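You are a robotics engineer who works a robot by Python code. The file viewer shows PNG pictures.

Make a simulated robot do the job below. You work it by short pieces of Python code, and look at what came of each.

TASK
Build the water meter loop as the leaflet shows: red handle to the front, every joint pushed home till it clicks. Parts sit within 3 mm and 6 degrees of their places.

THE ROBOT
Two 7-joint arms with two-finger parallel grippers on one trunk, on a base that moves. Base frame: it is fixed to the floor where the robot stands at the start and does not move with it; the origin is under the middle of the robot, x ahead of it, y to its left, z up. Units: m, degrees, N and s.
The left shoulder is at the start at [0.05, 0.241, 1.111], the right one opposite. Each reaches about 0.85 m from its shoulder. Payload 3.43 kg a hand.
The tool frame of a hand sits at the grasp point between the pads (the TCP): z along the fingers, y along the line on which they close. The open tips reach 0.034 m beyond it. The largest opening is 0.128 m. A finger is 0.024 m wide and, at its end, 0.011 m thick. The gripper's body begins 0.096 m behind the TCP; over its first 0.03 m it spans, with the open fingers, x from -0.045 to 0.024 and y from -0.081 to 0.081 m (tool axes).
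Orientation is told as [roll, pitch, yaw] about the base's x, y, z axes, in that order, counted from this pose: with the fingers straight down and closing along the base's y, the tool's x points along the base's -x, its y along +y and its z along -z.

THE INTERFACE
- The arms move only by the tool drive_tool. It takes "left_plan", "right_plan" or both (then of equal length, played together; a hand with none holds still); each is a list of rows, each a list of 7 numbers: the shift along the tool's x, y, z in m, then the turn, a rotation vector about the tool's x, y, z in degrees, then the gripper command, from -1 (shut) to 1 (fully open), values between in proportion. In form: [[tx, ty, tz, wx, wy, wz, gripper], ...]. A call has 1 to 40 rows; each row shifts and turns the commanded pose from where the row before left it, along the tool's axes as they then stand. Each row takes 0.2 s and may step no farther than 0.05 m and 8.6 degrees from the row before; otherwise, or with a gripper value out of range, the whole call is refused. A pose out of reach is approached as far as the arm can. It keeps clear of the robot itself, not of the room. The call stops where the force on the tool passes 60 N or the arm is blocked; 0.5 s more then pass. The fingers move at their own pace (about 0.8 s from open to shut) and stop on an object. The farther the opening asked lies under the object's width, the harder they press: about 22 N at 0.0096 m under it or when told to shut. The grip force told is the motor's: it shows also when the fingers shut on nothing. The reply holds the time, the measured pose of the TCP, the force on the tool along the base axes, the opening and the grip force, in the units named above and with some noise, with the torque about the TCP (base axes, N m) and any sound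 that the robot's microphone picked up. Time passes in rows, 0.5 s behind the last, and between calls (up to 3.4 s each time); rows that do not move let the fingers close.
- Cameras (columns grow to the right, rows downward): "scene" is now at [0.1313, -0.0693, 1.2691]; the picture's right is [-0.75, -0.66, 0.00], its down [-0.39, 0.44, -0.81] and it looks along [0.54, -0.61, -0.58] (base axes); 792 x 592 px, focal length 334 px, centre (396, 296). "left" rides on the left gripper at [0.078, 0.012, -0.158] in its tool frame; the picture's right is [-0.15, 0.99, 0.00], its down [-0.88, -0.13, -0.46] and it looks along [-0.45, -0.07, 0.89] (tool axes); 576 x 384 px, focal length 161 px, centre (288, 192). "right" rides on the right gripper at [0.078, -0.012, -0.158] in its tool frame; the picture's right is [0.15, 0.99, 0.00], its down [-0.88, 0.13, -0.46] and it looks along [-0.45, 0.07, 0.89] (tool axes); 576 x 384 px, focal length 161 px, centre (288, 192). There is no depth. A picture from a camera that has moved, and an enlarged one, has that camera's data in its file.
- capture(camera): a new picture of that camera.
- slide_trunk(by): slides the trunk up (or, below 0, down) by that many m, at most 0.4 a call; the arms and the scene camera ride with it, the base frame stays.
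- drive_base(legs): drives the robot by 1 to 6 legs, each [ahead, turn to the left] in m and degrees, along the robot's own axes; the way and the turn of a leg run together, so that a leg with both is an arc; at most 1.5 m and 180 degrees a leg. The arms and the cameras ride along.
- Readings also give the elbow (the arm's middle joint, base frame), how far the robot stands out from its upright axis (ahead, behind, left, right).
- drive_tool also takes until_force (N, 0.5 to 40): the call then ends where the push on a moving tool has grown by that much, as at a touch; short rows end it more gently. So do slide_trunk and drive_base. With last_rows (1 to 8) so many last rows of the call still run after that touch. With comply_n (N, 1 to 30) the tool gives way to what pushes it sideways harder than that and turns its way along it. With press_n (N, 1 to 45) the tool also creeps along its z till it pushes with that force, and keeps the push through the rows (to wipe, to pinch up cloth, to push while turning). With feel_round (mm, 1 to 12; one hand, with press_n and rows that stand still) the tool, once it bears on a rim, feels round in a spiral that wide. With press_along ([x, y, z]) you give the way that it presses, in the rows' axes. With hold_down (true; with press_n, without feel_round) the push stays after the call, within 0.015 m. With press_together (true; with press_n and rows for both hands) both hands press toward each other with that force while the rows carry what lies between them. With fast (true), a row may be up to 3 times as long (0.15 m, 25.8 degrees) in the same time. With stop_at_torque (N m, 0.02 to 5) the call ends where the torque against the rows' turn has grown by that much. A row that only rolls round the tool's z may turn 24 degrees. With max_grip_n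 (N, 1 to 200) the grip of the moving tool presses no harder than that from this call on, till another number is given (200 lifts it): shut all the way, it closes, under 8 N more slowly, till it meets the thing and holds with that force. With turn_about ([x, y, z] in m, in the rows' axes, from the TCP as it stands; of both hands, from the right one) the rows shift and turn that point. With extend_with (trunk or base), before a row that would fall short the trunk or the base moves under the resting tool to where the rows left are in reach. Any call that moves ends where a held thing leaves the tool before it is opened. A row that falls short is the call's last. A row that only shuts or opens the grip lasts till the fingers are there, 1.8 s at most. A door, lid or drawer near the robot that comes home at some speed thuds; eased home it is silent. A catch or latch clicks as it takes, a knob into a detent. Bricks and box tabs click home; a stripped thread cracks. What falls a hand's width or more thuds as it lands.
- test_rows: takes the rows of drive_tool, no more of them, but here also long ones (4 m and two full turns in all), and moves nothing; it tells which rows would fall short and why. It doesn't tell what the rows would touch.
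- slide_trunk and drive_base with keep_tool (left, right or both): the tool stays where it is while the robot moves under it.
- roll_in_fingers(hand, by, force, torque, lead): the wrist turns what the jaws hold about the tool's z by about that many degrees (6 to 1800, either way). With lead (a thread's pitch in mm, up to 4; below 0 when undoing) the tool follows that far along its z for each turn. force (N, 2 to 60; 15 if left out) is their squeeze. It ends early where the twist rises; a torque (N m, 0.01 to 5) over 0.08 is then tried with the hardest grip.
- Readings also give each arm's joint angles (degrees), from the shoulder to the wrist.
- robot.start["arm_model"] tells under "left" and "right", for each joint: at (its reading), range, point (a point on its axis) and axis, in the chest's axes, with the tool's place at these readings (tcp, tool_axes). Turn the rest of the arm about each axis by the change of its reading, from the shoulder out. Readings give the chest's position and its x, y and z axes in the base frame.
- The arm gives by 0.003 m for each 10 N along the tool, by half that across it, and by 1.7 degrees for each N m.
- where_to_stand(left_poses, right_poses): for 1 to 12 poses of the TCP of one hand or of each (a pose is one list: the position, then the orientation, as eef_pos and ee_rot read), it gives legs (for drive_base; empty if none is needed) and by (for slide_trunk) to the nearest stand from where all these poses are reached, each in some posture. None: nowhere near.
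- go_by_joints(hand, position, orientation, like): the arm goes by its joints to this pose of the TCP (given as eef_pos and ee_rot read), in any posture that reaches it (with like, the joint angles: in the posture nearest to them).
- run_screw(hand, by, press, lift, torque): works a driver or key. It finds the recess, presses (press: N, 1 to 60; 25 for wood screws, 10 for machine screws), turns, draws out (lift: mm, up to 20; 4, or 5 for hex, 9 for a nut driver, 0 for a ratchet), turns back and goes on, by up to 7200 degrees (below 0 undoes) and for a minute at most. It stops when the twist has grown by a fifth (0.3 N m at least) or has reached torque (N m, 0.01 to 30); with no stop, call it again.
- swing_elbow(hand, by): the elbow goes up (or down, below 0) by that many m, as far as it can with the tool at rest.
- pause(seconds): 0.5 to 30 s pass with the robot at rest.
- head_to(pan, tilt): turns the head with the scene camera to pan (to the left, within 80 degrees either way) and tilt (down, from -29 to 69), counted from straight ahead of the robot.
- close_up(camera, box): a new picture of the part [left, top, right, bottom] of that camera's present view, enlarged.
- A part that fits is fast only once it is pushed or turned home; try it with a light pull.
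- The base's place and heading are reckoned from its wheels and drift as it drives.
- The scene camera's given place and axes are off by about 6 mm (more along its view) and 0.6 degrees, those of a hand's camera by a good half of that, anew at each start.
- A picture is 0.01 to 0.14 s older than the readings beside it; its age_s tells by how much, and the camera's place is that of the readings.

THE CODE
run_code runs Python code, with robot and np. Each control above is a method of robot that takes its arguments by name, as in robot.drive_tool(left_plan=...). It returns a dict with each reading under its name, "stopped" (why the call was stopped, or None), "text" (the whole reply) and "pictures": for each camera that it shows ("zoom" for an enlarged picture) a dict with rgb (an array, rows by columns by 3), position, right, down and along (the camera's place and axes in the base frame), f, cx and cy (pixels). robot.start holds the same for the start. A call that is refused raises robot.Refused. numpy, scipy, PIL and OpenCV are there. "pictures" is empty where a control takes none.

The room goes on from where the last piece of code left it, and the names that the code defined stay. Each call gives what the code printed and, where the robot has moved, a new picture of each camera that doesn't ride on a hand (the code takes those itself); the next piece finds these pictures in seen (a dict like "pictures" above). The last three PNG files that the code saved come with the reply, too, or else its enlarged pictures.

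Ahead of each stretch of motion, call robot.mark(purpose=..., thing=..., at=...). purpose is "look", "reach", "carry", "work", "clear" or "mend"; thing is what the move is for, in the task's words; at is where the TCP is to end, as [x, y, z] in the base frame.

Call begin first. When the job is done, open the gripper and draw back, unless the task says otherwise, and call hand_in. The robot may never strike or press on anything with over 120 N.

Request:
begin()

```text
The code runs in /workdir/runs/start0.
t: 0.0
left_eef_pos: [0.4407, -0.01, 1.0444]
left_ee_rot: [0.0, 0.0, 0.1]
left_force: [0.6, -0.7, -1.3]
left_ft_torque: [-0.04, -0.02, 0.02]
left_grip_width: 0.1281
left_gripper_force: 0.1
left_joint angles: [106.3, 8.0, -80.3, 79.7, 104.2, -104.3, 75.0]
left_elbow: [0.3466, 0.2644, 1.2004]
right_eef_pos: [0.2841, -0.4224, 1.1576]
right_ee_rot: [0.1, 0.1, 0.0]
right_force: [-1.1, -0.5, -0.3]
right_ft_torque: [0.01, -0.01, 0.0]
right_grip_width: 0.1281
right_gripper_force: 0.0
right_joint angles: [14.4, 116.6, 20.7, 103.7, -52.7, 114.9, -156.3]
right_elbow: [0.0342, -0.5134, 1.2543]
trunk travel left (down, up): [-0.282, 0.119]
robot x, y, heading: [0.0027, -0.0036, 0.3]
stands out: [0.486, 0.28, 0.327, 0.585]
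chest position: [0.0003, 0.0006, 1.1116]
chest axes: [[1.0, 0.0, 0.0], [0.0, 1.0, 0.0], [0.0, 0.0, 1.0]]
head pan, tilt: [-48.5, 35.6]
at 0 s; pictures: scene
```

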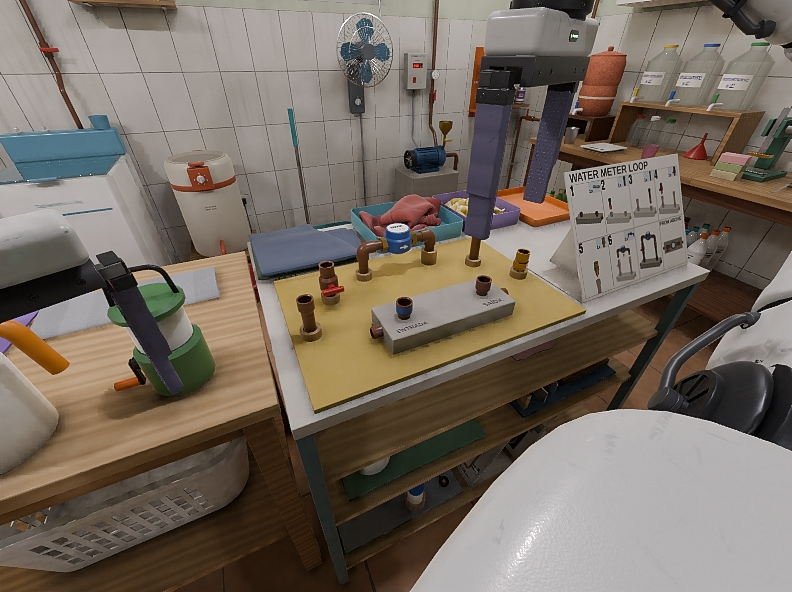

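```python
from PIL import Image
import numpy as np
def save(p,name):
    Image.fromarray(np.asarray(p['rgb']).astype('uint8')).save(name)
def info(p):
    return {k:(np.round(v,4).tolist() if not isinstance(v,str) else v) for k,v in p.items() if k!='rgb'}
r=robot.close_up(camera='scene',box=[545,145,705,305]); z1=r['pictures']['zoom']; save(z1,'leaf.png'); print(info(z1), z1['rgb'].shape)
r=robot.close_up(camera='scene',box=[280,200,560,380]); z2=r['pictures']['zoom']; save(z2,'parts.png'); print(info(z2), z2['rgb'].shape)
print(robot.start.keys()); print(robot.start['arm_model'])
print(r['text'])
```

```text
{'position': [0.1313, -0.0693, 1.2691], 'right': [-0.7488, -0.6628, 0.0], 'down': [-0.3855, 0.4355, -0.8135], 'along': [0.5392, -0.6091, -0.5816], 'f': 1236.6, 'cx': -451.3, 'cy': 558.7, 'age_s': 0.04} (592, 792, 3)
{'position': [0.1313, -0.0693, 1.2691], 'right': [-0.7488, -0.6628, 0.0], 'down': [-0.3855, 0.4355, -0.8135], 'along': [0.5392, -0.6091, -0.5816], 'f': 945.4, 'cx': 328.1, 'cy': 313.0, 'age_s': 0.04} (592, 792, 3)
dict_keys(['stopped', 'text', 't', 'left_eef_pos', 'left_ee_rot', 'left_force', 'left_ft_torque', 'left_grip_width', 'left_gripper_force', 'left_joint angles', 'left_elbow', 'right_eef_pos', 'right_ee_rot', 'right_force', 'right_ft_torque', 'right_grip_width', 'right_gripper_force', 'right_joint angles', 'right_elbow', 'trunk travel left (down, up)', 'robot x, y, heading', 'stands out', 'chest position', 'chest axes', 'head pan, tilt', 'pictures', 'arm_model'])
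{'left': {'at': [106.31, 7.99, -80.31, 79.72, 104.22, -104.26, 74.96], 'range': [[-66.0, 170.0], [-23.0, 147.0], [-147.0, 147.0], [2.0, 144.0], [-164.0, 164.0], [-115.0, 115.0], [-172.0, 172.0]], 'point': [[0.05, 0.1768, 0.0], [0.05, 0.2412, 0.0], [0.1384, 0.2541, 0.0259], [0.3463, 0.2647, 0.0902], [0.389, 0.1811, 0.1186], [0.4405, -0.0097, 0.1689], [0.4405, -0.0097, 0.1139]], 'axis': [[0.0, -1.0, 0.0], [-0.2808, 0.0, 0.9598], [-0.9504, -0.139, -0.2781], [0.2992, -0.1667, -0.9395], [-0.2526, 0.9356, -0.2465], [-0.9654, -0.2606, 0.0001], [0.0001, 0.0001, 1.0]], 'slides': [False, False, False, False, False, False, False], 'tcp': [0.4405, -0.0098, -0.0671], 'tool_axes': [[-1.0, -0.0012, 0.0001], [-0.0012, 1.0, -0.0001], [-0.0001, -0.0001, -1.0]]}, 'right': {'at': [14.43, 116.63, 20.68, 103.65, -52.74, 114.91, -156.28], 'range': [[-66.0, 170.0], [-23.0, 147.0], [-147.0, 147.0], [2.0, 144.0], [-164.0, 164.0], [-115.0, 115.0], [-172.0, 172.0]], 'point': [[0.05, -0.1767, 0.0], [0.05, -0.2411, 0.0], [0.0396, -0.3243, 0.0404], [0.0319, -0.5151, 0.1454], [0.1134, -0.4967, 0.1968], [0.2827, -0.4223, 0.2827], [0.2827, -0.4223, 0.2277]], 'axis': [[0.0, -1.0, 0.0], [-0.9684, 0.0, -0.2492], [-0.1117, -0.8939, 0.4341], [-0.5505, 0.4194, 0.7219], [0.8303, 0.3648, 0.4213], [-0.4023, 0.9155, 0.0], [0.0, 0.0001, -1.0]], 'slides': [False, False, False, False, False, False, False], 'tcp': [0.2827, -0.4223, 0.0467], 'tool_axes': [[-1.0, 0.0001, 0.0], [0.0001, 1.0, 0.0001], [0.0, 0.0001, -1.0]]}}
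2.83 times; it has an f, cx and cy of its own
at 0 s; pictures: leaf.png, parts.png
```

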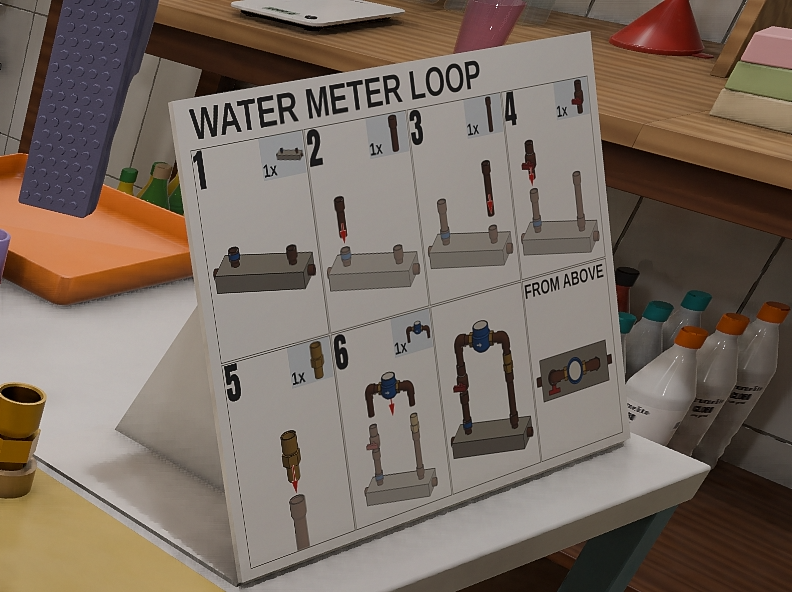

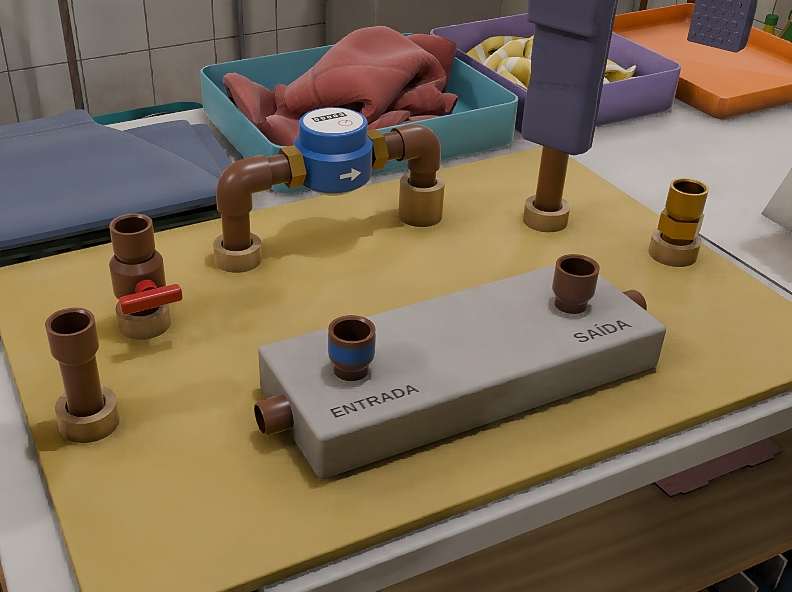

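```python
for i,b in enumerate([[562,160,662,235],[575,220,675,295],[620,160,700,280]]):
    r=robot.close_up(camera='scene',box=b); save(r['pictures']['zoom'],f'leaf{i}.png'); print(r['text'])
```

```text
7.89 times; it has an f, cx and cy of its own
7.89 times; it has an f, cx and cy of its own
4.93 times; it has an f, cx and cy of its own
at 0 s; pictures: leaf0.png, leaf1.png, leaf2.png
```

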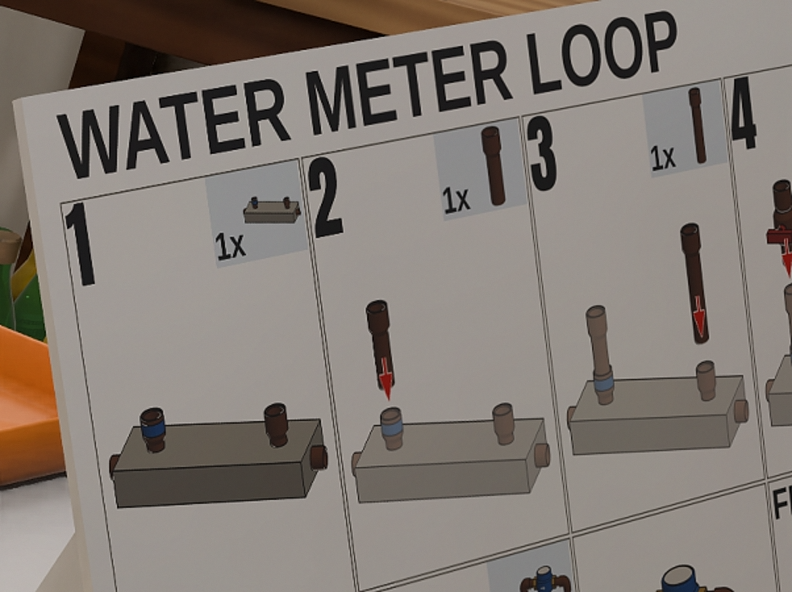

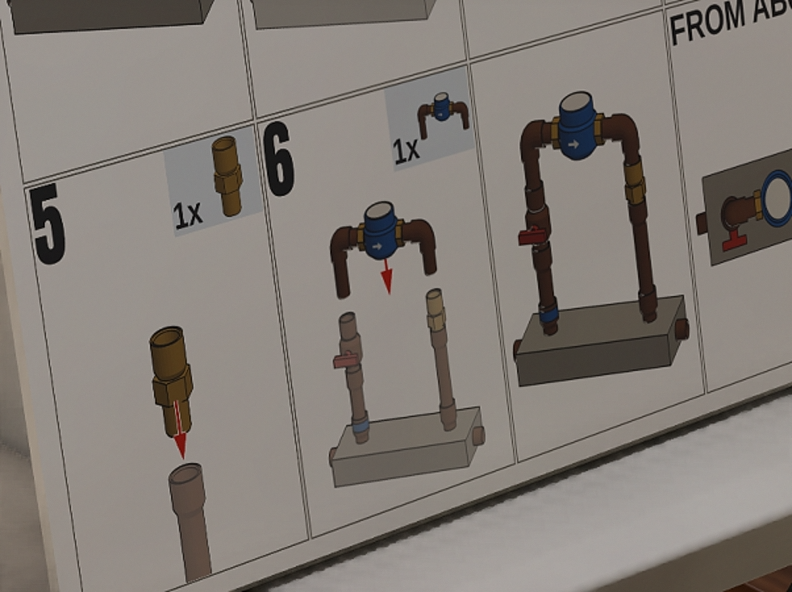

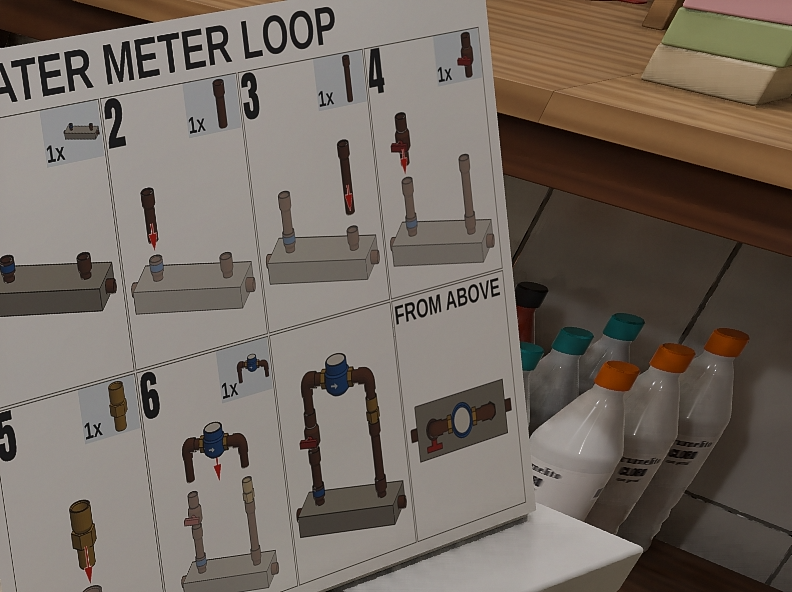

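```python
S0=robot.capture(camera='scene')['pictures']['scene']
L0=robot.capture(camera='left')['pictures']['left']; R0=robot.capture(camera='right')['pictures']['right']
save(L0,'L0.png'); save(R0,'R0.png'); print(info(L0)); print(info(R0)); print(info(S0))
r=robot.close_up(camera='scene',box=[640,220,700,280]); save(r['pictures']['zoom'],f'leaf3.png')
```

```text
{'position': [0.3625, 0.0025, 1.2014], 'right': [0.1473, 0.9891, 0.0008], 'down': [0.8805, -0.1315, 0.4553], 'along': [0.4505, -0.0664, -0.8903], 'f': 161.3, 'cx': 288.0, 'cy': 192.0, 'age_s': 0.021}
{'position': [0.205, -0.4343, 1.3139], 'right': [-0.1449, 0.9894, 0.0007], 'down': [0.8809, 0.1287, 0.4553], 'along': [0.4505, 0.0666, -0.8903], 'f': 161.3, 'cx': 288.0, 'cy': 192.0, 'age_s': 0.038}
{'position': [0.1313, -0.0693, 1.2691], 'right': [-0.7488, -0.6628, 0.0], 'down': [-0.3855, 0.4355, -0.8135], 'along': [0.5392, -0.6091, -0.5816], 'f': 334.2, 'cx': 396.0, 'cy': 296.0, 'age_s': 0.04}
at 0 s; pictures: L0.png, R0.png, leaf3.png
```

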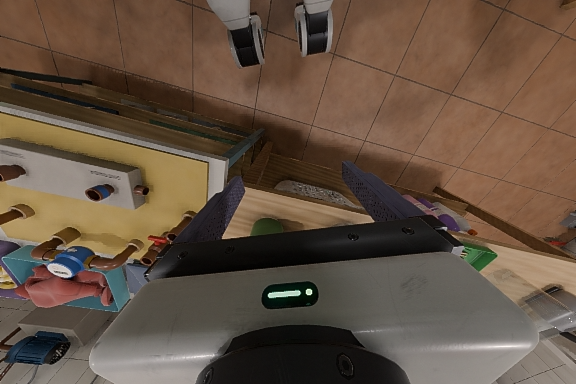

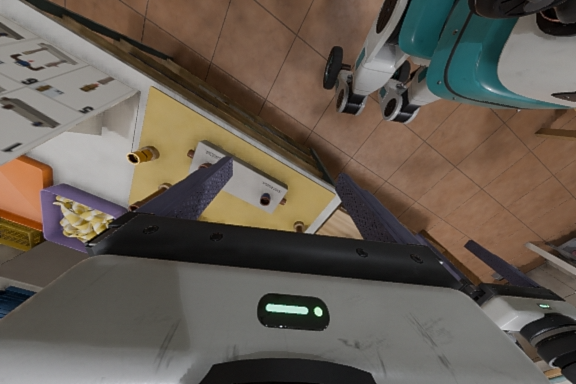

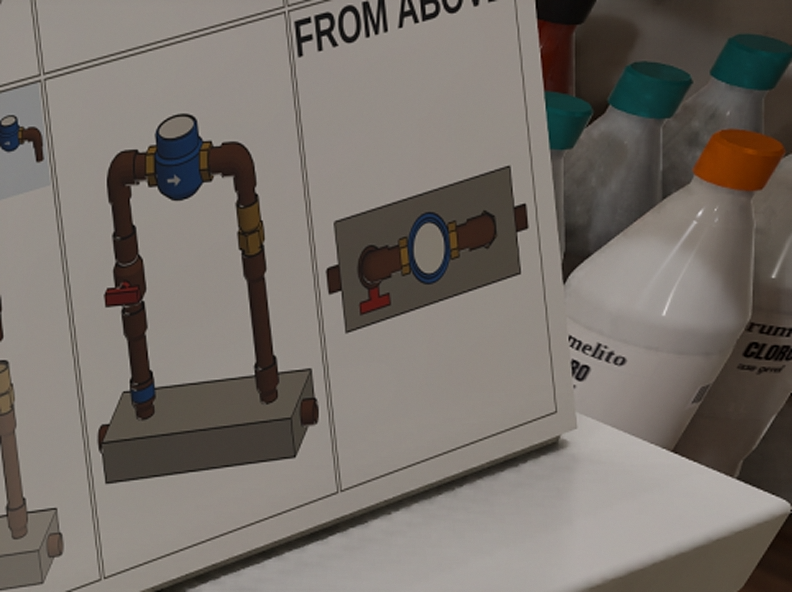

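```python
def zoom(cam,box,name=None):
    p=robot.close_up(camera=cam,box=box)['pictures']['zoom']
    if name: save(p,name)
    return p
Lz=zoom('left',[0,130,210,290],'Lz.png'); Rz=zoom('right',[110,100,350,260],'Rz.png')
print(info(Lz),Lz['rgb'].shape); print(info(Rz),Rz['rgb'].shape)
```

```text
{'position': [0.3625, 0.0025, 1.2014], 'right': [0.1473, 0.9891, 0.0008], 'down': [0.8805, -0.1315, 0.4553], 'along': [0.4505, -0.0664, -0.8903], 'f': 387.1, 'cx': 691.2, 'cy': 148.8, 'age_s': 0.021} (384, 576, 3)
{'position': [0.205, -0.4343, 1.3139], 'right': [-0.1449, 0.9894, 0.0007], 'down': [0.8809, 0.1287, 0.4553], 'along': [0.4505, 0.0666, -0.8903], 'f': 387.1, 'cx': 427.2, 'cy': 220.8, 'age_s': 0.038} (384, 576, 3)
at 0 s; pictures: Lz.png, Rz.png
```

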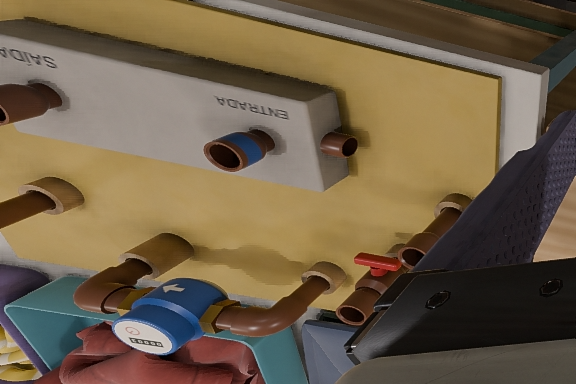

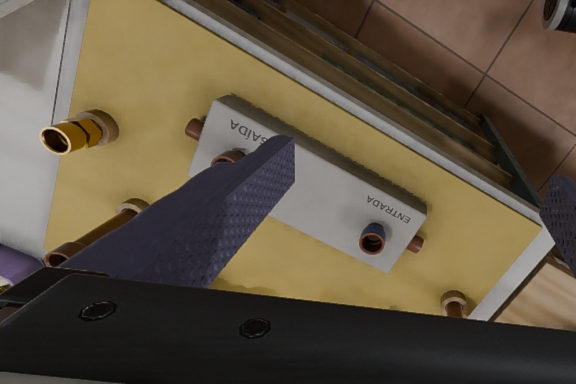

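```python
def ray(p,u,v):
    d=np.array(p['along'])+np.array(p['right'])*(u-p['cx'])/p['f']+np.array(p['down'])*(v-p['cy'])/p['f']
    return np.array(p['position'],float), d/np.linalg.norm(d)
def tri(*obs):
    A=np.zeros((3,3));b=np.zeros(3);rs=[]
    for p,u,v in obs:
        o,d=ray(p,u,v);M=np.eye(3)-np.outer(d,d);A+=M;b+=M@o;rs.append((o,d))
    x=np.linalg.solve(A,b)
    return x,[round(float(np.linalg.norm(np.cross(x-o,d))),4) for o,d in rs]
def proj(p,x):
    d=np.array(x)-np.array(p['position']);z=d@np.array(p['along'])
    return np.array([p['cx']+p['f']*(d@np.array(p['right']))/z,p['cy']+p['f']*(d@np.array(p['down']))/z])
def onz(p,u,v,z):
    o,d=ray(p,u,v);return o+d*(z-o[2])/d[2]
np.set_printoptions(precision=4,suppress=True)
print('inlet',tri((z2,351,326),(Lz,226,155),(Rz,372,242)))
print('brass',tri((z2,688,186),(Rz,55,141)))
print('valve',tri((z2,131,223),(Lz,350,315)))
print('short',tri((z2,71,321),(Lz,413,257)))
print('meter',tri((z2,333,120),(Lz,143,336)))
print('base FL top',tri((z2,322,442),(Lz,333,90),(Rz,426,214)))
print('base BL top',tri((z2,260,347),(Lz,323,191),(Rz,388,271)))
print('base FR top',tri((z2,666,326),(Rz,214,99)))
print('mat FL',tri((S0,314,412),(Lz,501,77),(Rz,541,228)))
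print('table FL',tri((S0,293,431),(Lz,548,68)))
```

```text
inlet (array([ 0.469 , -0.47  ,  0.8759]), [0.0069, 0.0056, 0.0018])
brass (array([ 0.3886, -0.8436,  0.8715]), [0.0002, 0.0002])
valve (array([ 0.6853, -0.4567,  0.884 ]), [0.0032, 0.0032])
short (array([ 0.6159, -0.3467,  0.8791]), [0.0041, 0.0041])
meter (array([ 0.6562, -0.6693,  0.9102]), [0.0033, 0.0033])
base FL top (array([ 0.4405, -0.4018,  0.8209]), [0.0162, 0.0169, 0.0033])
base BL top (array([ 0.5378, -0.446 ,  0.8379]), [0.0065, 0.0049, 0.0021])
base FR top (array([ 0.3205, -0.669 ,  0.8459]), [0.0009, 0.0009])
mat FL (array([ 0.4533, -0.2242,  0.7952]), [0.0067, 0.006, 0.0018])
table FL (array([ 0.4583, -0.1833,  0.7755]), [0.0105, 0.0105])
at 0 s; pictures: none, as the robot has not moved
```

```python
print('casters L0',onz(L0,246,67,0.04),onz(L0,315,55,0.04))
print('casters R0',onz(R0,350,114,0.04),onz(R0,405,123,0.04),onz(R0,330,88,0.04),onz(R0,330,48,0.04))
for z in (0.78,0.79,0.80):
    print(z,'table',onz(S0,293,431,z),onz(S0,709,270,z),'mat',onz(S0,314,412,z),onz(S0,585,311,z),onz(S0,274,281,z), 'Rz mat',onz(Rz,541,228,z),'Lz',onz(Lz,501,77,z))
a=onz(S0,314,412,.795);b=onz(S0,585,311,.795);print(np.degrees(np.arctan2(*(b-a)[1::-1]))+90)
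print('wood table',onz(S0,279,403,.79),onz(S0,0,478,.79),onz(S0,246,252,.79))
poses=[[0.616,-0.347,0.88,0,0,-33],[0.685,-0.457,0.885,0,0,-33],[0.656,-0.669,0.9,0,0,57],[0.389,-0.844,0.87,0,0,-33],[0.5,-0.8,0.93,0,0,-33],[0.469,-0.47,0.95,0,0,-33],[0.42,-0.56,1.15,0,0,57]]
r=robot.where_to_stand(right_poses=poses);print(r)
zoom('right',[300,0,576,184],'Rb.png'); zoom('scene',[250,380,650,592],'Sb.png')
```

```text
casters L0 [ 0.1101 -0.2049  0.04  ] [0.1145 0.1943 0.04  ]
casters R0 [0.1692 0.0071 0.04  ] [0.1681 0.4222 0.04  ] [ 0.038  -0.1747  0.04  ] [-0.1621 -0.2286  0.04  ]
0.78 table [ 0.4614 -0.1923  0.78  ] [ 0.0066 -1.2618  0.78  ] mat [ 0.4648 -0.2365  0.78  ] [ 0.2092 -0.8324  0.78  ] [ 0.8759 -0.4163  0.78  ] Rz mat [ 0.4619 -0.2164  0.78  ] Lz [ 0.4553 -0.2257  0.78  ]
0.79 table [ 0.4546 -0.1898  0.79  ] [ 0.0092 -1.2374  0.79  ] mat [ 0.458  -0.2331  0.79  ] [ 0.2076 -0.8168  0.79  ] [ 0.8607 -0.4092  0.79  ] Rz mat [ 0.4571 -0.2205  0.79  ] Lz [ 0.4531 -0.2203  0.79  ]
0.8 table [ 0.4479 -0.1873  0.8   ] [ 0.0117 -1.213   0.8   ] mat [ 0.4512 -0.2296  0.8   ] [ 0.206  -0.8012  0.8   ] [ 0.8455 -0.4021  0.8   ] Rz mat [ 0.4523 -0.2245  0.8   ] Lz [ 0.4509 -0.2148  0.8   ]
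-23.217227069956905
wood table [ 0.517  -0.2045  0.79  ] [0.7001 0.124  0.79  ] [ 1.0663 -0.4418  0.79  ]
{'stopped': None, 'text': 'legs: [[0.0, -45.0], [0.2121, 0.0], [0.0, 60.0]]\nby: 0.0', 'legs': [[0.0, -45.0], [0.2121, 0.0], [0.0, 60.0]], 'by': 0.0, 'pictures': {}}
at 0 s; pictures: scene, Rb.png, Sb.png
```

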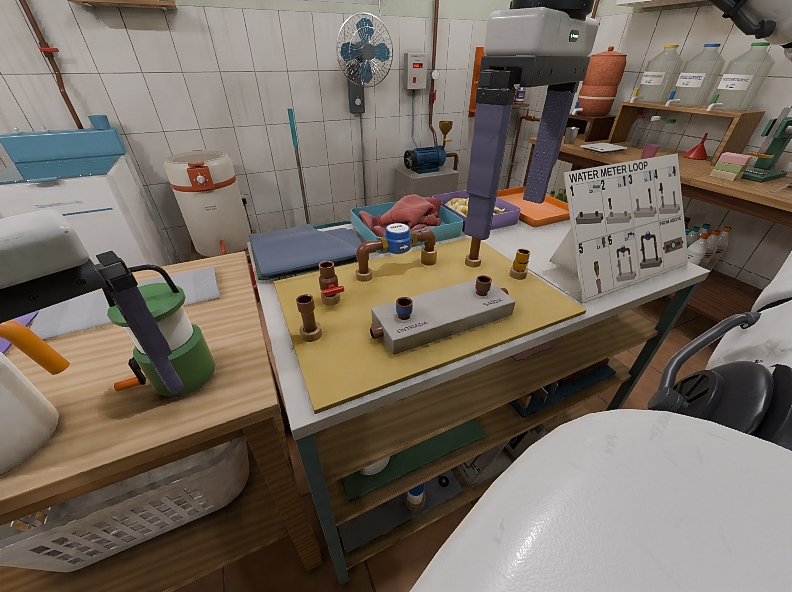

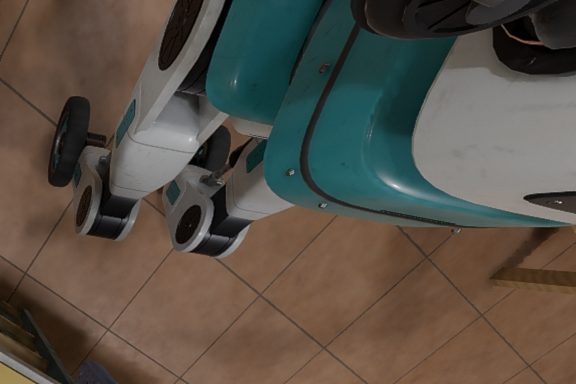

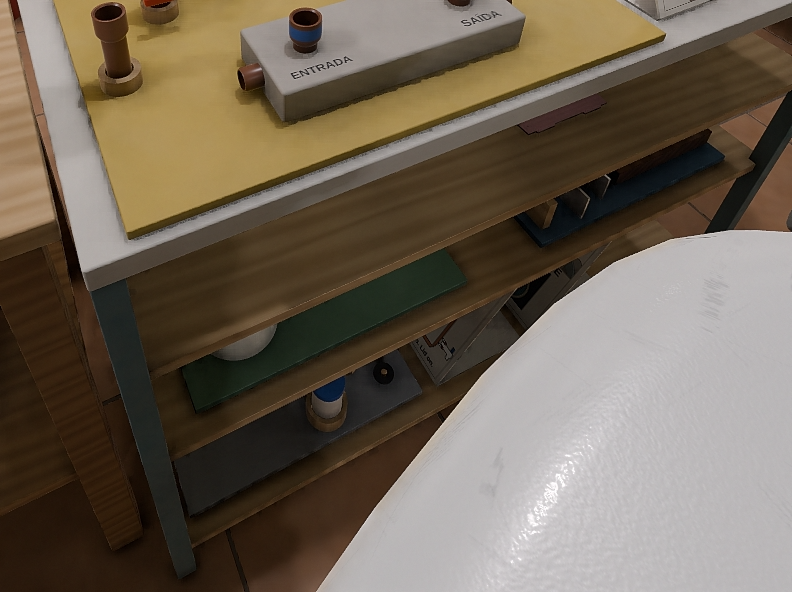

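```python
from scipy.spatial.transform import Rotation as Rot
from scipy.optimize import least_squares
AM=robot.start['arm_model']
R0T=np.diag([-1.,1,-1])
def Rtool(rpy): return Rot.from_euler('xyz',rpy,degrees=True).as_matrix()@R0T
def rpy_of(R): return Rot.from_matrix(R@R0T.T).as_euler('xyz',degrees=True)
def fk(hand,q,pts=False):
    m=AM[hand];R=np.eye(3);t=np.zeros(3);P=[]
    for i in range(7):
        a=np.array(m['axis'][i]);p=np.array(m['point'][i]);P.append(R@p+t)
        Ri=Rot.from_rotvec(a/np.linalg.norm(a)*np.radians(q[i]-m['at'][i])).as_matrix()
        t=t+R@(p-Ri@p);R=R@Ri
    out=(R@np.array(m['tcp'])+t, R@np.array(m['tool_axes']).T)
    return out+(P,) if pts else out
def ik(hand,p,R,q0):
    rg=np.array(AM[hand]['range']);mid=rg.mean(1);hw=(rg[:,1]-rg[:,0])/2
    def f(q):
        pp,RR=fk(hand,q)
        return np.r_[(pp-p)*1000,Rot.from_matrix(RR@R.T).as_rotvec()*300,1.0*((q-mid)/hw)**3]
    s=least_squares(f,np.clip(q0,rg[:,0]+.1,rg[:,1]-.1),bounds=(rg[:,0],rg[:,1]),max_nfev=80)
    return s.x,np.linalg.norm(s.fun[:6]),np.min(hw-abs(s.x-mid))
def Rz_(a): return Rot.from_euler('z',a,degrees=True).as_matrix()
print('knee R',tri((L0,246,67),(R0,350,114)),'knee L',tri((L0,315,55),(R0,405,123)))
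print('long pipe holder',onz(z2,547,207,.812),'outlet',onz(z2,577,265,.876),'inlet',onz(z2,351,326,.876))
print('grinder',onz(S0,182,372,.79))
key={'short':[0.616,-0.347,0.885,-23],'inlet':[0.469,-0.47,0.95,-23],'long':[0.51,-0.79,0.93,-23],'outlet':[0.39,-0.655,1.0,-23],'valve':[0.685,-0.457,0.89,-23],'inl2':[0.469,-0.47,1.05,-23],'brass':[0.389,-0.844,0.88,-23],'out2':[0.39,-0.655,1.07,-23],'meter':[0.656,-0.669,0.9,67],'top':[0.43,-0.56,1.13,67],'meterB':[0.656,-0.669,0.9,-113],'topB':[0.43,-0.56,1.13,-113]}
def evalstand(x,y,h,dz):
    print('stand',x,y,h,dz)
    for k,v in key.items():
        p=Rz_(-h)@(np.array(v[:3])-np.array([x,y,1.1116+dz]));R=Rtool([0,0,v[3]-h])
        q,e,m=ik('right',p,R,np.array([50,60,20,80,-50,90,-100.]))
        print('  ',k,np.round(q),round(e,1),round(m), round(np.hypot(*(p[:2]-[0.05,-0.241])),3))
evalstand(0.15,-0.14,0,0.08)
```

```text
knee R (array([ 0.1878, -0.1322,  0.4331]), [0.008, 0.008]) knee L (array([0.1927, 0.1288, 0.4665]), [0.0133, 0.0133])
long pipe holder [ 0.5126 -0.8256  0.812 ] outlet [ 0.3944 -0.6555  0.876 ] inlet [ 0.4733 -0.4799  0.876 ]
grinder [ 0.7132 -0.1228  0.79  ]
stand 0.15 -0.14 0 0.08
   short [  87.   44.  -99.  100.  -94.   80. -100.] 0.0 35 0.417
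   inlet [  80.   82.  -81.  132.  -91.   90. -107.] 0.0 12 0.283
   long [  53.   89.  -57.   74.  -90.   86. -172.] 1.6 0 0.513
   outlet [  55.  120.  -60.  121.  -76.   81. -152.] 0.0 20 0.333
   valve [  86.   48.  -96.   79.  -91.   81. -125.] 0.0 34 0.491
   inl2 [  -8.  116.   17.  129.  -65.   80. -115.] 0.0 15 0.283
   brass [  77.  106.  -96.   86.  -90.   72. -172.] 38.9 0 0.5
   out2 [  52.  122.  -46.  117.  -69.   91. -154.] 0.0 18 0.333
   meter [ 113.   59. -147.  105. -120.   54. -172.] 191.0 0 0.539
   top [ 120.   79.  -80.  137.  -61.  115. -172.] 123.6 0 0.291
   meterB [ 74.  62. -75.  63. -97.  87. -68.] 0.0 28 0.539
   topB [ 27. 123. -11. 120. -55.  91. -48.] 0.0 24 0.291
at 0 s; pictures: none, as the robot has not moved
```

```python
A1=zoom('scene',[270,255,390,345],'a1.png'); A2=zoom('scene',[340,205,460,295],'a2.png'); A3=zoom('scene',[440,230,560,320],'a3.png')
A4=zoom('scene',[360,275,480,365])
AL1=zoom('left',[0,135,96,199]);AL2=zoom('left',[65,155,161,219]);AL3=zoom('left',[20,220,116,284]);AL4=zoom('left',[105,205,201,269])
AR1=zoom('right',[120,125,216,189]);AR2=zoom('right',[230,170,326,234])
```

```text
at 0 s; pictures: a1.png, a2.png, a3.png
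```

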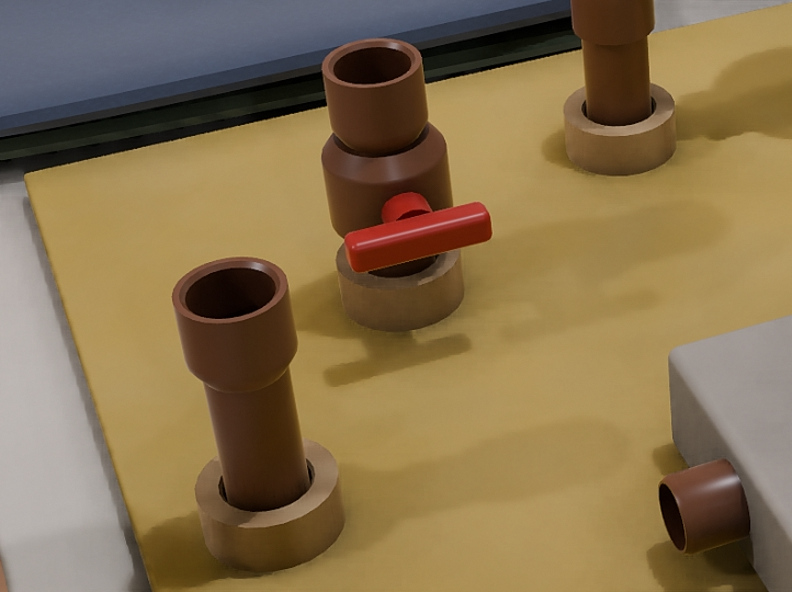

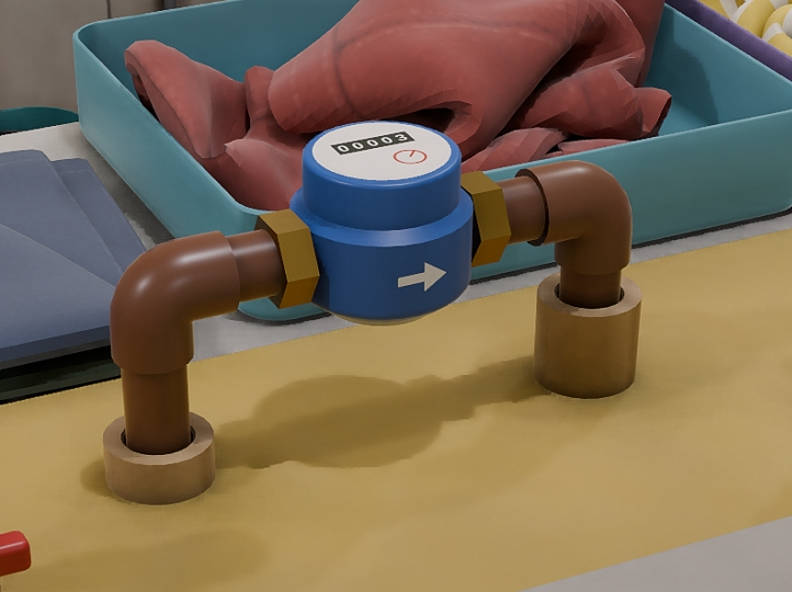

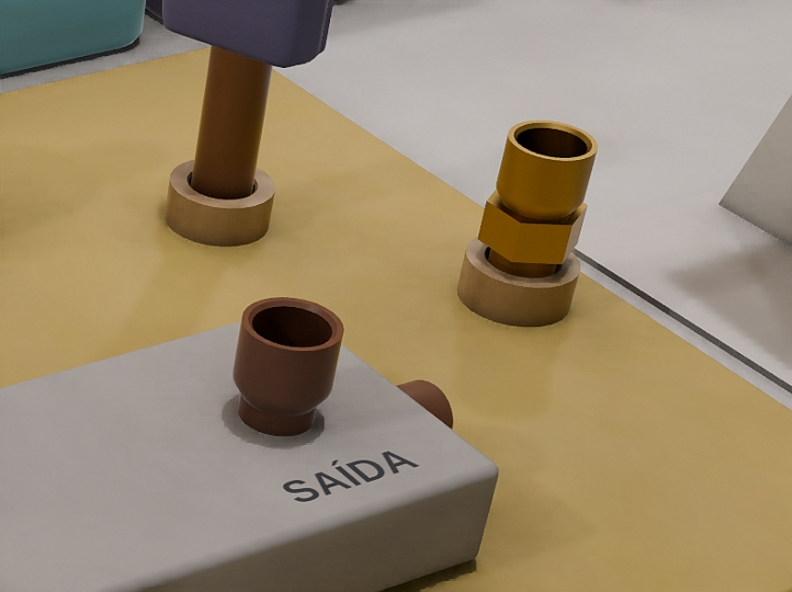

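```python
TH=-23.2
U=np.array([np.cos(np.radians(TH)),np.sin(np.radians(TH)),0]);V=np.array([-U[1],U[0],0]);Z=np.array([0,0,1.])
def simlegs(legs):
    x=np.array([0.003,-0.004]);h=0.3;worst=-1
    for d,t in legs:
        for i in range(50):
            h+=t/100;x=x+d/50*np.array([np.cos(np.radians(h)),np.sin(np.radians(h))]);h+=t/100
            for pt in ([0.17,0.17],[0.17,-0.17],[0.11,0.25],[0.11,-0.25]):
                w=np.r_[x,0]+Rz_(h)@np.r_[pt,0];worst=max(worst,w@U)
    print(legs,x,round(h,1),'u,v',round(np.r_[x,0]@U,3),round(np.r_[x,0]@V,3),'max u',round(worst,3))
    return x,h
simlegs([[0,-80],[0.29,62]])
x,h=simlegs([[0.04,-80],[0.255,64]])
key['long']=[0.512,-0.82,0.93,-70];key['brass'][3]=-70;key['outlet'][3]=-50;key['out2'][3]=-50;key.pop('meter');key.pop('top')
evalstand(x[0],x[1],h,0.09)
print('leaflet',onz(S0,583,303,.79),onz(S0,687,263,.79))
```

```text
[[0, -80], [0.29, 62]] [ 0.1852 -0.2114] -17.7 u,v 0.254 -0.121 max u 0.439
[[0.04, -80], [0.255, 64]] [ 0.1942 -0.2065] -15.7 u,v 0.26 -0.113 max u 0.451
stand 0.19417475764302974 -0.20648214932309258 -15.699999999999804 0.09
   short [  88.   15. -102.   90.  -92.   77.  -97.] 0.0 38 0.451
   inlet [  97.   51. -101.  130.  -90.   83.  -93.] 0.0 14 0.292
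   long [  85.   70.  -90.   78.  -91.   85. -118.] 0.0 30 0.498
   outlet [   4.  112.   -8.  130.  -75.   74. -110.] 0.0 14 0.294
   valve [  87.   20. -100.   73.  -90.   79. -120.] 0.0 36 0.508
   inl2 [115.  50. -99. 128. -71.  88. -97.] 0.0 16 0.292
   brass [  28.   90.  -43.   92.  -91.   75. -124.] 0.0 40 0.446
   out2 [  10.  116.   -2.  126.  -64.   82. -114.] 0.0 18 0.294
   meterB [ 83.  42. -90.  67. -93.  84. -57.] 0.0 31 0.526
   topB [-14. 125.  36. 124. -52.  85. -35.] 0.0 20 0.275
leaflet [ 0.221  -0.8463  0.79  ] [ 0.0599 -1.2442  0.79  ]
at 0 s; pictures: none, as the robot has not moved
```

```python
legs=[[0.03,-80],[0.252,62]]
x,h=simlegs(legs)
at=np.r_[x,0]+Rz_(h)@np.array([0.284,-0.422,1.248])
robot.mark(purpose='reach',thing='water meter loop parts on the table',at=at.tolist())
r=robot.slide_trunk(by=0.09);print(r['text'])
S1=robot.capture(camera='scene')['pictures']['scene']
L1=robot.capture(camera='left')['pictures']['left']; R1=robot.capture(camera='right')['pictures']['right']
if r['stopped'] is None:
    r=robot.drive_base(legs=legs);print(r['text'])
L2=robot.capture(camera='left')['pictures']['left']; R2=robot.capture(camera='right')['pictures']['right']
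save(L2,'L2.png');save(R2,'R2.png')
```

```text
[[0.03, -80], [0.252, 62]] [ 0.1826 -0.2019] -17.7 u,v 0.247 -0.114 max u 0.433
t: 1.6
left_eef_pos: [0.441, -0.0087, 1.1316]
left_ee_rot: [0.0, 0.0, 0.1]
left_force: [0.4, -0.2, -0.1]
left_ft_torque: [0.0, -0.01, 0.03]
left_grip_width: 0.1281
left_gripper_force: 0.2
left_joint angles: [106.2, 8.0, -80.2, 79.7, 104.1, -104.4, 74.9]
left_elbow: [0.3468, 0.264, 1.2907]
right_eef_pos: [0.284, -0.4232, 1.2468]
right_ee_rot: [0.1, 0.1, 0.0]
right_force: [0.3, 0.5, -0.7]
right_ft_torque: [0.01, 0.05, -0.04]
right_grip_width: 0.1281
right_gripper_force: 0.1
right_joint angles: [14.3, 116.5, 20.9, 103.6, -52.8, 115.0, -156.2]
right_elbow: [0.0319, -0.5171, 1.3445]
trunk travel left (down, up): [-0.372, 0.029]
robot x, y, heading: [0.0027, -0.0036, 0.3]
stands out: [0.486, 0.28, 0.327, 0.586]
chest position: [-0.0002, 0.0003, 1.2006]
chest axes: [[1.0, 0.0, -0.0002], [0.0, 1.0, 0.0001], [0.0002, -0.0001, 1.0]]
head pan, tilt: [-48.5, 35.6]
t: 12.5
left_eef_pos: [0.577, -0.3612, 1.1324]
left_ee_rot: [0.0, 0.0, -21.0]
left_force: [0.4, -0.3, -0.4]
left_ft_torque: [0.03, 0.02, -0.03]
left_grip_width: 0.1281
left_gripper_force: 0.1
left_joint angles: [106.2, 8.0, -80.1, 79.7, 104.0, -104.4, 75.0]
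left_elbow: [0.5862, -0.0695, 1.2885]
right_eef_pos: [0.2806, -0.6904, 1.246]
right_ee_rot: [0.0, 0.0, -21.2]
right_force: [1.1, -0.1, 0.5]
right_ft_torque: [0.03, 0.02, 0.04]
right_grip_width: 0.1281
right_gripper_force: 0.1
right_joint angles: [14.2, 116.6, 21.0, 103.6, -52.7, 115.0, -156.2]
right_elbow: [0.013, -0.686, 1.3433]
trunk travel left (down, up): [-0.372, 0.029]
robot x, y, heading: [0.1694, -0.1929, -21.0]
stands out: [0.486, 0.28, 0.327, 0.585]
chest position: [0.1687, -0.1929, 1.1999]
chest axes: [[0.9331, -0.3596, 0.0], [0.3596, 0.9331, 0.0], [0.0, 0.0, 1.0]]
head pan, tilt: [-48.5, 35.6]
stops so far: 1
stopped in leg 2: the robot was blocked (the scanner: something stands in the base's way); the commanded pose is now the measured one
at 12 s; pictures: scene, L2.png, R2.png
```

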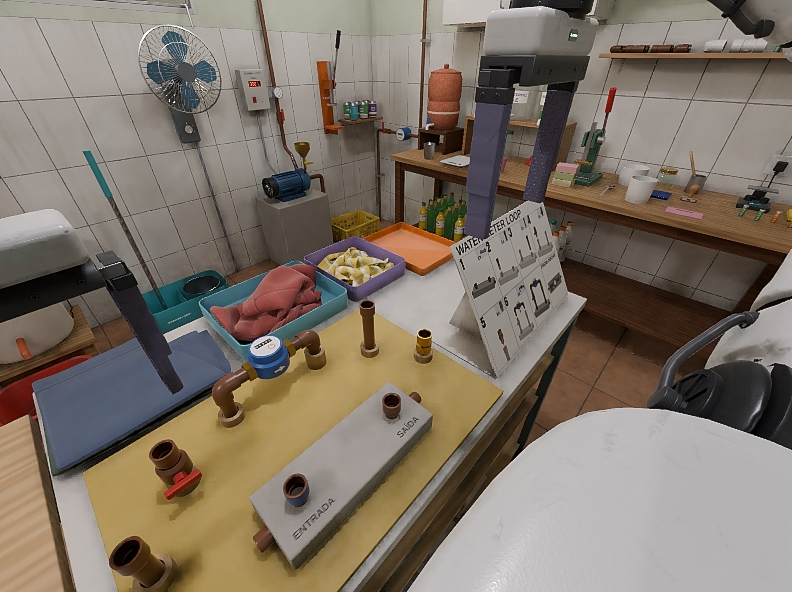

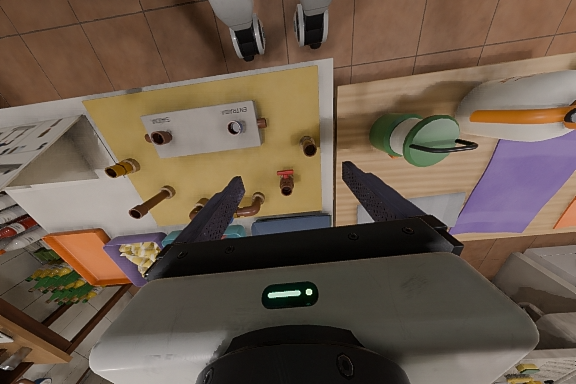

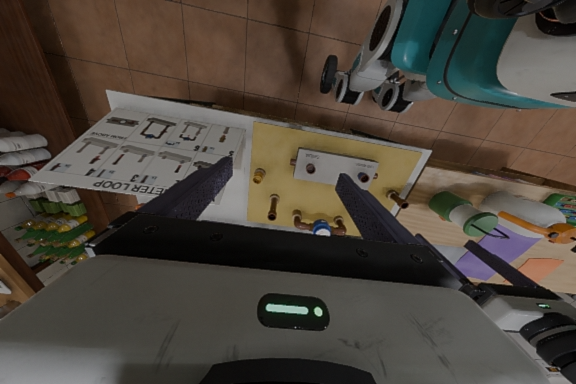

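```python
for i in range(3):
    r=robot.capture(camera='right');print(r.keys(),r['text'],np.array(r['pictures']['right']['position']).tolist(),np.array(r['pictures']['right']['along']).tolist())
S2=robot.capture(camera='scene')['pictures']['scene'];print(info(S2))
G={}
for k,o in {'inlet':[(S2,295,486),(L2,234,127),(R2,363,178)],'outlet':[(S2,392,400),(L2,157,137),(R2,310,169)],'short':[(S2,126,552),(L2,310,150),(R2,404,205)],'valve':[(S2,162,451),(L2,286,191)],'long':[(S2,367,305),(L2,135,213),(R2,271,218)],'brass':[(S2,425,334),(L2,110,172),(R2,257,180)],'meter':[(S2,266,346),(R2,322,233)]}.items():
    G[k],e=tri(*o);print(k,G[k],e)
```

```text
dict_keys(['stopped', 'text', 'taken', 'pictures']) taken [0.2034, -0.6719, 1.4049] [0.4442, -0.1019, -0.8901]
dict_keys(['stopped', 'text', 'taken', 'pictures']) taken [0.2034, -0.6719, 1.4049] [0.4442, -0.1019, -0.8901]
dict_keys(['stopped', 'text', 'taken', 'pictures']) taken [0.2034, -0.6719, 1.4049] [0.4442, -0.1019, -0.8901]
{'position': [0.2661, -0.3056, 1.3587], 'right': [-0.9371, -0.3492, 0.0], 'down': [-0.2031, 0.545, -0.8135], 'along': [0.284, -0.7623, -0.5816], 'f': 334.2, 'cx': 396.0, 'cy': 296.0, 'age_s': 0.054}
inlet [ 0.4757 -0.4608  0.8712] [0.0065, 0.0058, 0.0014]
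outlet [ 0.3998 -0.6402  0.8738] [0.006, 0.0049, 0.0018]
short [ 0.6084 -0.3236  0.894 ] [0.0062, 0.0055, 0.002]
valve [ 0.6836 -0.432   0.8845] [0.0045, 0.0045]
long [ 0.5226 -0.8078  0.9323] [0.0045, 0.005, 0.0044]
brass [ 0.3985 -0.8326  0.8675] [0.0042, 0.0033, 0.0013]
meter [ 0.6434 -0.6389  0.9277] [0.0011, 0.0011]
at 12 s; pictures: none, as the robot has not moved
```

```python
import cv2
from scipy.ndimage import map_coordinates, gaussian_filter
SZ={'scene':(792,592),'left':(576,384),'right':(576,384)}
def zoom_at(cam,full,X,k=6):
    W,H=SZ[cam];u,v=proj(full,X);w=W/k;h=H/k
    l=int(round(min(max(u-w/2,0),W-w)));t=int(round(min(max(v-h/2,0),H-h)))
    p=zoom(cam,[l,t,min(W,int(round(l+w))),min(H,int(round(t+h)))]);p['cam']=cam;return p
def projN(p,X):
    d=np.asarray(X)-np.array(p['position']);z=d@np.array(p['along'])
    return p['cx']+p['f']*(d@np.array(p['right']))/z,p['cy']+p['f']*(d@np.array(p['down']))/z
def rect(p,c,half=0.032,n=256):
    # top-down picture of the plane z=c[2]; up = U, right = -V
    s=(np.arange(n)+.5)/n*2*half-half
    X=np.array(c)+s[None,:,None]*(-V)+s[:,None,None]*(-U)
    u,v=projN(p,X)
    return cv2.remap(np.asarray(p['rgb']).astype('uint8'),(u-.5).astype('f4'),(v-.5).astype('f4'),cv2.INTER_CUBIC)
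def sheet(ims,name,cols=4):
    h,w=ims[0].shape[:2];rows=-(-len(ims)//cols);S=np.zeros((rows*h,cols*w,3),'uint8')
    for i,m in enumerate(ims):S[i//cols*h:i//cols*h+h,i%cols*w:i%cols*w+w]=m
    Image.fromarray(S).save(name)
ZV={}
for cam,full in (('scene',S2),('left',L2),('right',R2)):
    ims=[]
    for k in G:
        ZV[(cam,2,k)]=p=zoom_at(cam,full,G[k]);m=rect(p,G[k]);cv2.putText(m,k,(3,15),0,.5,(255,255,255));ims.append(m)
    sheet(ims,f'r_{cam}.png')
```

```text
at 12 s; pictures: r_scene.png, r_left.png, r_right.png
```

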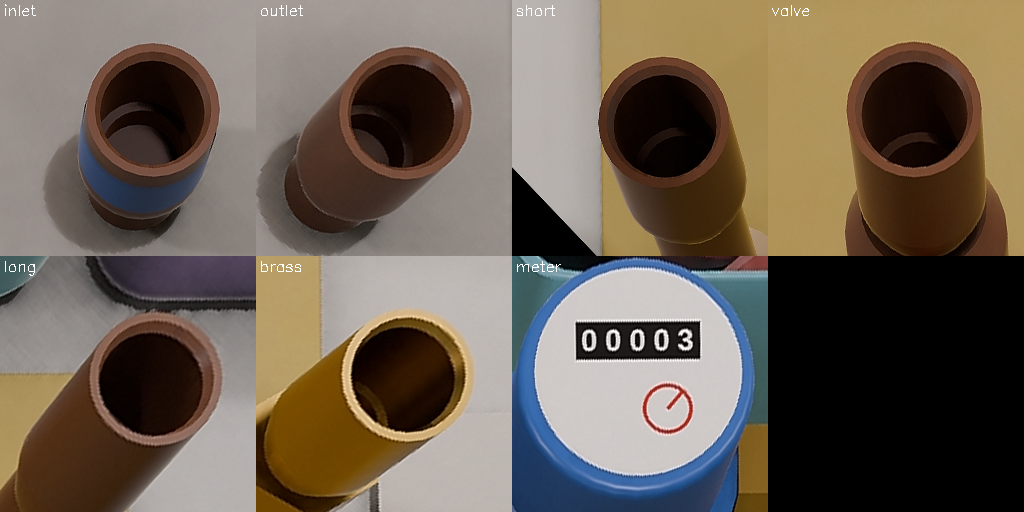

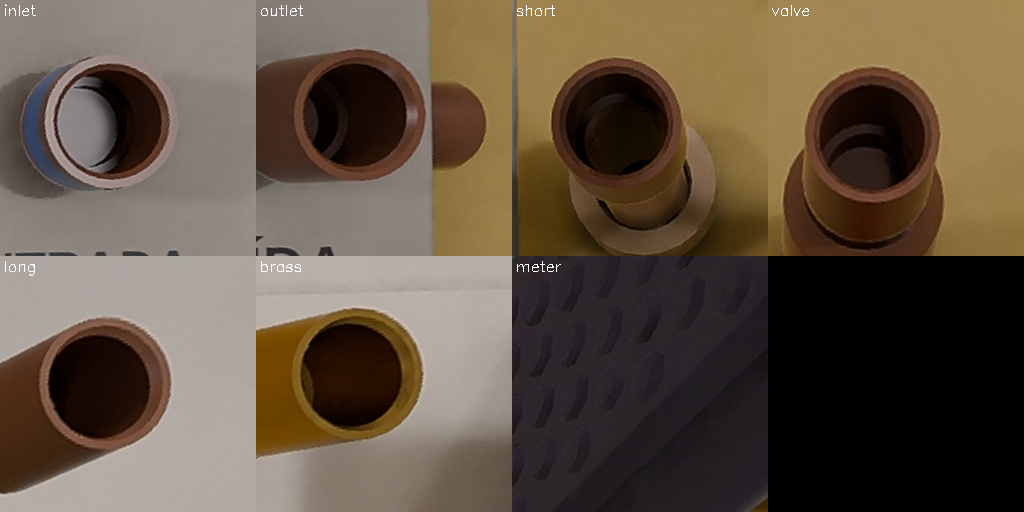

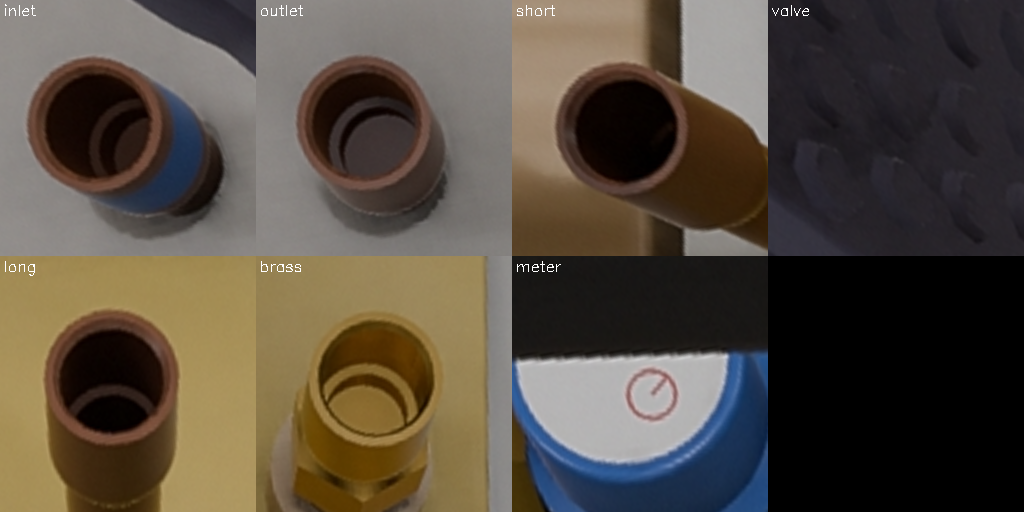

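```python
from scipy.optimize import minimize
def fitrim(p,c,r=0.0165,half=0.032,n=256,rr=(0.93,1.07),search=0.011,arc=None):
    m=rect(p,c,half,n);px=2*half/n
    f=np.sqrt(m.astype(float)+8)
    gx=np.stack([gaussian_filter(f[...,i],1.0,order=(0,1)) for i in range(3)],-1);gy=np.stack([gaussian_filter(f[...,i],1.0,order=(1,0)) for i in range(3)],-1)
    Jxx=(gx*gx).sum(-1);Jyy=(gy*gy).sum(-1);Jxy=(gx*gy).sum(-1)
    a=np.linspace(0,2*np.pi,120,endpoint=False) if arc is None else np.radians(np.array(arc,float))
    ca,sa=np.cos(a),np.sin(a)
    def sc(x,y,R,order=1):
        xs=np.asarray(x)[...,None]+R*ca;ys=np.asarray(y)[...,None]+R*sa
        g=lambda J:map_coordinates(J,[ys,xs],order=order,mode='constant',prefilter=False)
        e=np.sqrt(np.maximum(g(Jxx)*ca*ca+2*g(Jxy)*ca*sa+g(Jyy)*sa*sa,0))
        return (e/(e+0.25)).mean(-1)
    k=int(search/px);xs,ys=np.meshgrid(np.arange(n//2-k,n//2+k+1,1.5),np.arange(n//2-k,n//2+k+1,1.5));best=(-1,)
    for R in np.arange(r*rr[0]/px,r*rr[1]/px+.01,1.0):
        s=sc(xs,ys,R,0);i=np.unravel_index(s.argmax(),s.shape)
        if s[i]>best[0]:best=(s[i],xs[i],ys[i],R)
    x0=np.array(best[1:]);o=minimize(lambda t:-sc(t[0],t[1],t[2],3),x0,method='Nelder-Mead',options=dict(initial_simplex=np.vstack([x0,x0+np.eye(3)*.7]),xatol=.02,fatol=1e-5))
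    x,y,R=o.x
    X=np.array(c)+((x+.5)*px-half)*(-V)+((y+.5)*px-half)*(-U)
    m=m.copy()
    for t in a[::3]:cv2.circle(m,(int(round((x+R*np.cos(t))*16)),int(round((y+R*np.sin(t))*16))),8,(0,255,0),-1,cv2.LINE_AA,4)
    return X,R*px,-o.fun,m
OBS=[]
def addobs(p,view,k,X,R,w=1.0):
    OBS[:]=[o for o in OBS if not(o['view']==view and o['k']==k and o['cam']==p['cam'])]
    a=np.linspace(0,2*np.pi,8,endpoint=False)
    pts=X+R*(np.cos(a)[:,None]*U+np.sin(a)[:,None]*V) if R else X[None]
    Rc=np.array([p['right'],p['down'],p['along']]).T;o=np.array(p['position'])
    d=(pts-o)@np.linalg.inv(Rc).T
    OBS.append(dict(cam=p['cam'],view=view,k=k,o=o,Rc=Rc,d=d/np.linalg.norm(d,axis=1)[:,None],circ=bool(R),w=w))
ims=[]
for (cam,vw,k),p in ZV.items():
    if k=='meter' or (cam,k)==('right','valve'):continue
    X,R,s,m=fitrim(p,G[k]);print(cam,k,X,round(R*2000,2),round(s,2));ims.append(m);addobs(p,vw,k,X,R)
sheet(ims,'fits.png',6)
```

```text
scene inlet [ 0.4774 -0.4683  0.8712] 33.26 0.84
scene outlet [ 0.4011 -0.6465  0.8738] 33.03 0.85
scene short [ 0.6074 -0.3297  0.894 ] 32.7 0.84
scene valve [ 0.6861 -0.438   0.8845] 33.73 0.86
scene long [ 0.521  -0.8147  0.9323] 33.23 0.82
scene brass [ 0.3981 -0.8389  0.8675] 33.04 0.77
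left inlet [ 0.4788 -0.4576  0.8712] 33.32 0.69
left outlet [ 0.4052 -0.6359  0.8738] 32.92 0.83
left short [ 0.6119 -0.3187  0.894 ] 32.57 0.79
left valve [ 0.6843 -0.4259  0.8845] 33.72 0.83
left long [ 0.525  -0.8026  0.9323] 32.97 0.87
left brass [ 0.4034 -0.8274  0.8675] 32.79 0.84
right inlet [ 0.4798 -0.4535  0.8712] 33.57 0.79
right outlet [ 0.4029 -0.6359  0.8738] 33.43 0.76
right short [ 0.6101 -0.3193  0.894 ] 32.94 0.78
right long [ 0.5257 -0.8047  0.9323] 33.68 0.79
right brass [ 0.3993 -0.8302  0.8675] 31.22 0.74
at 12 s; pictures: fits.png
```

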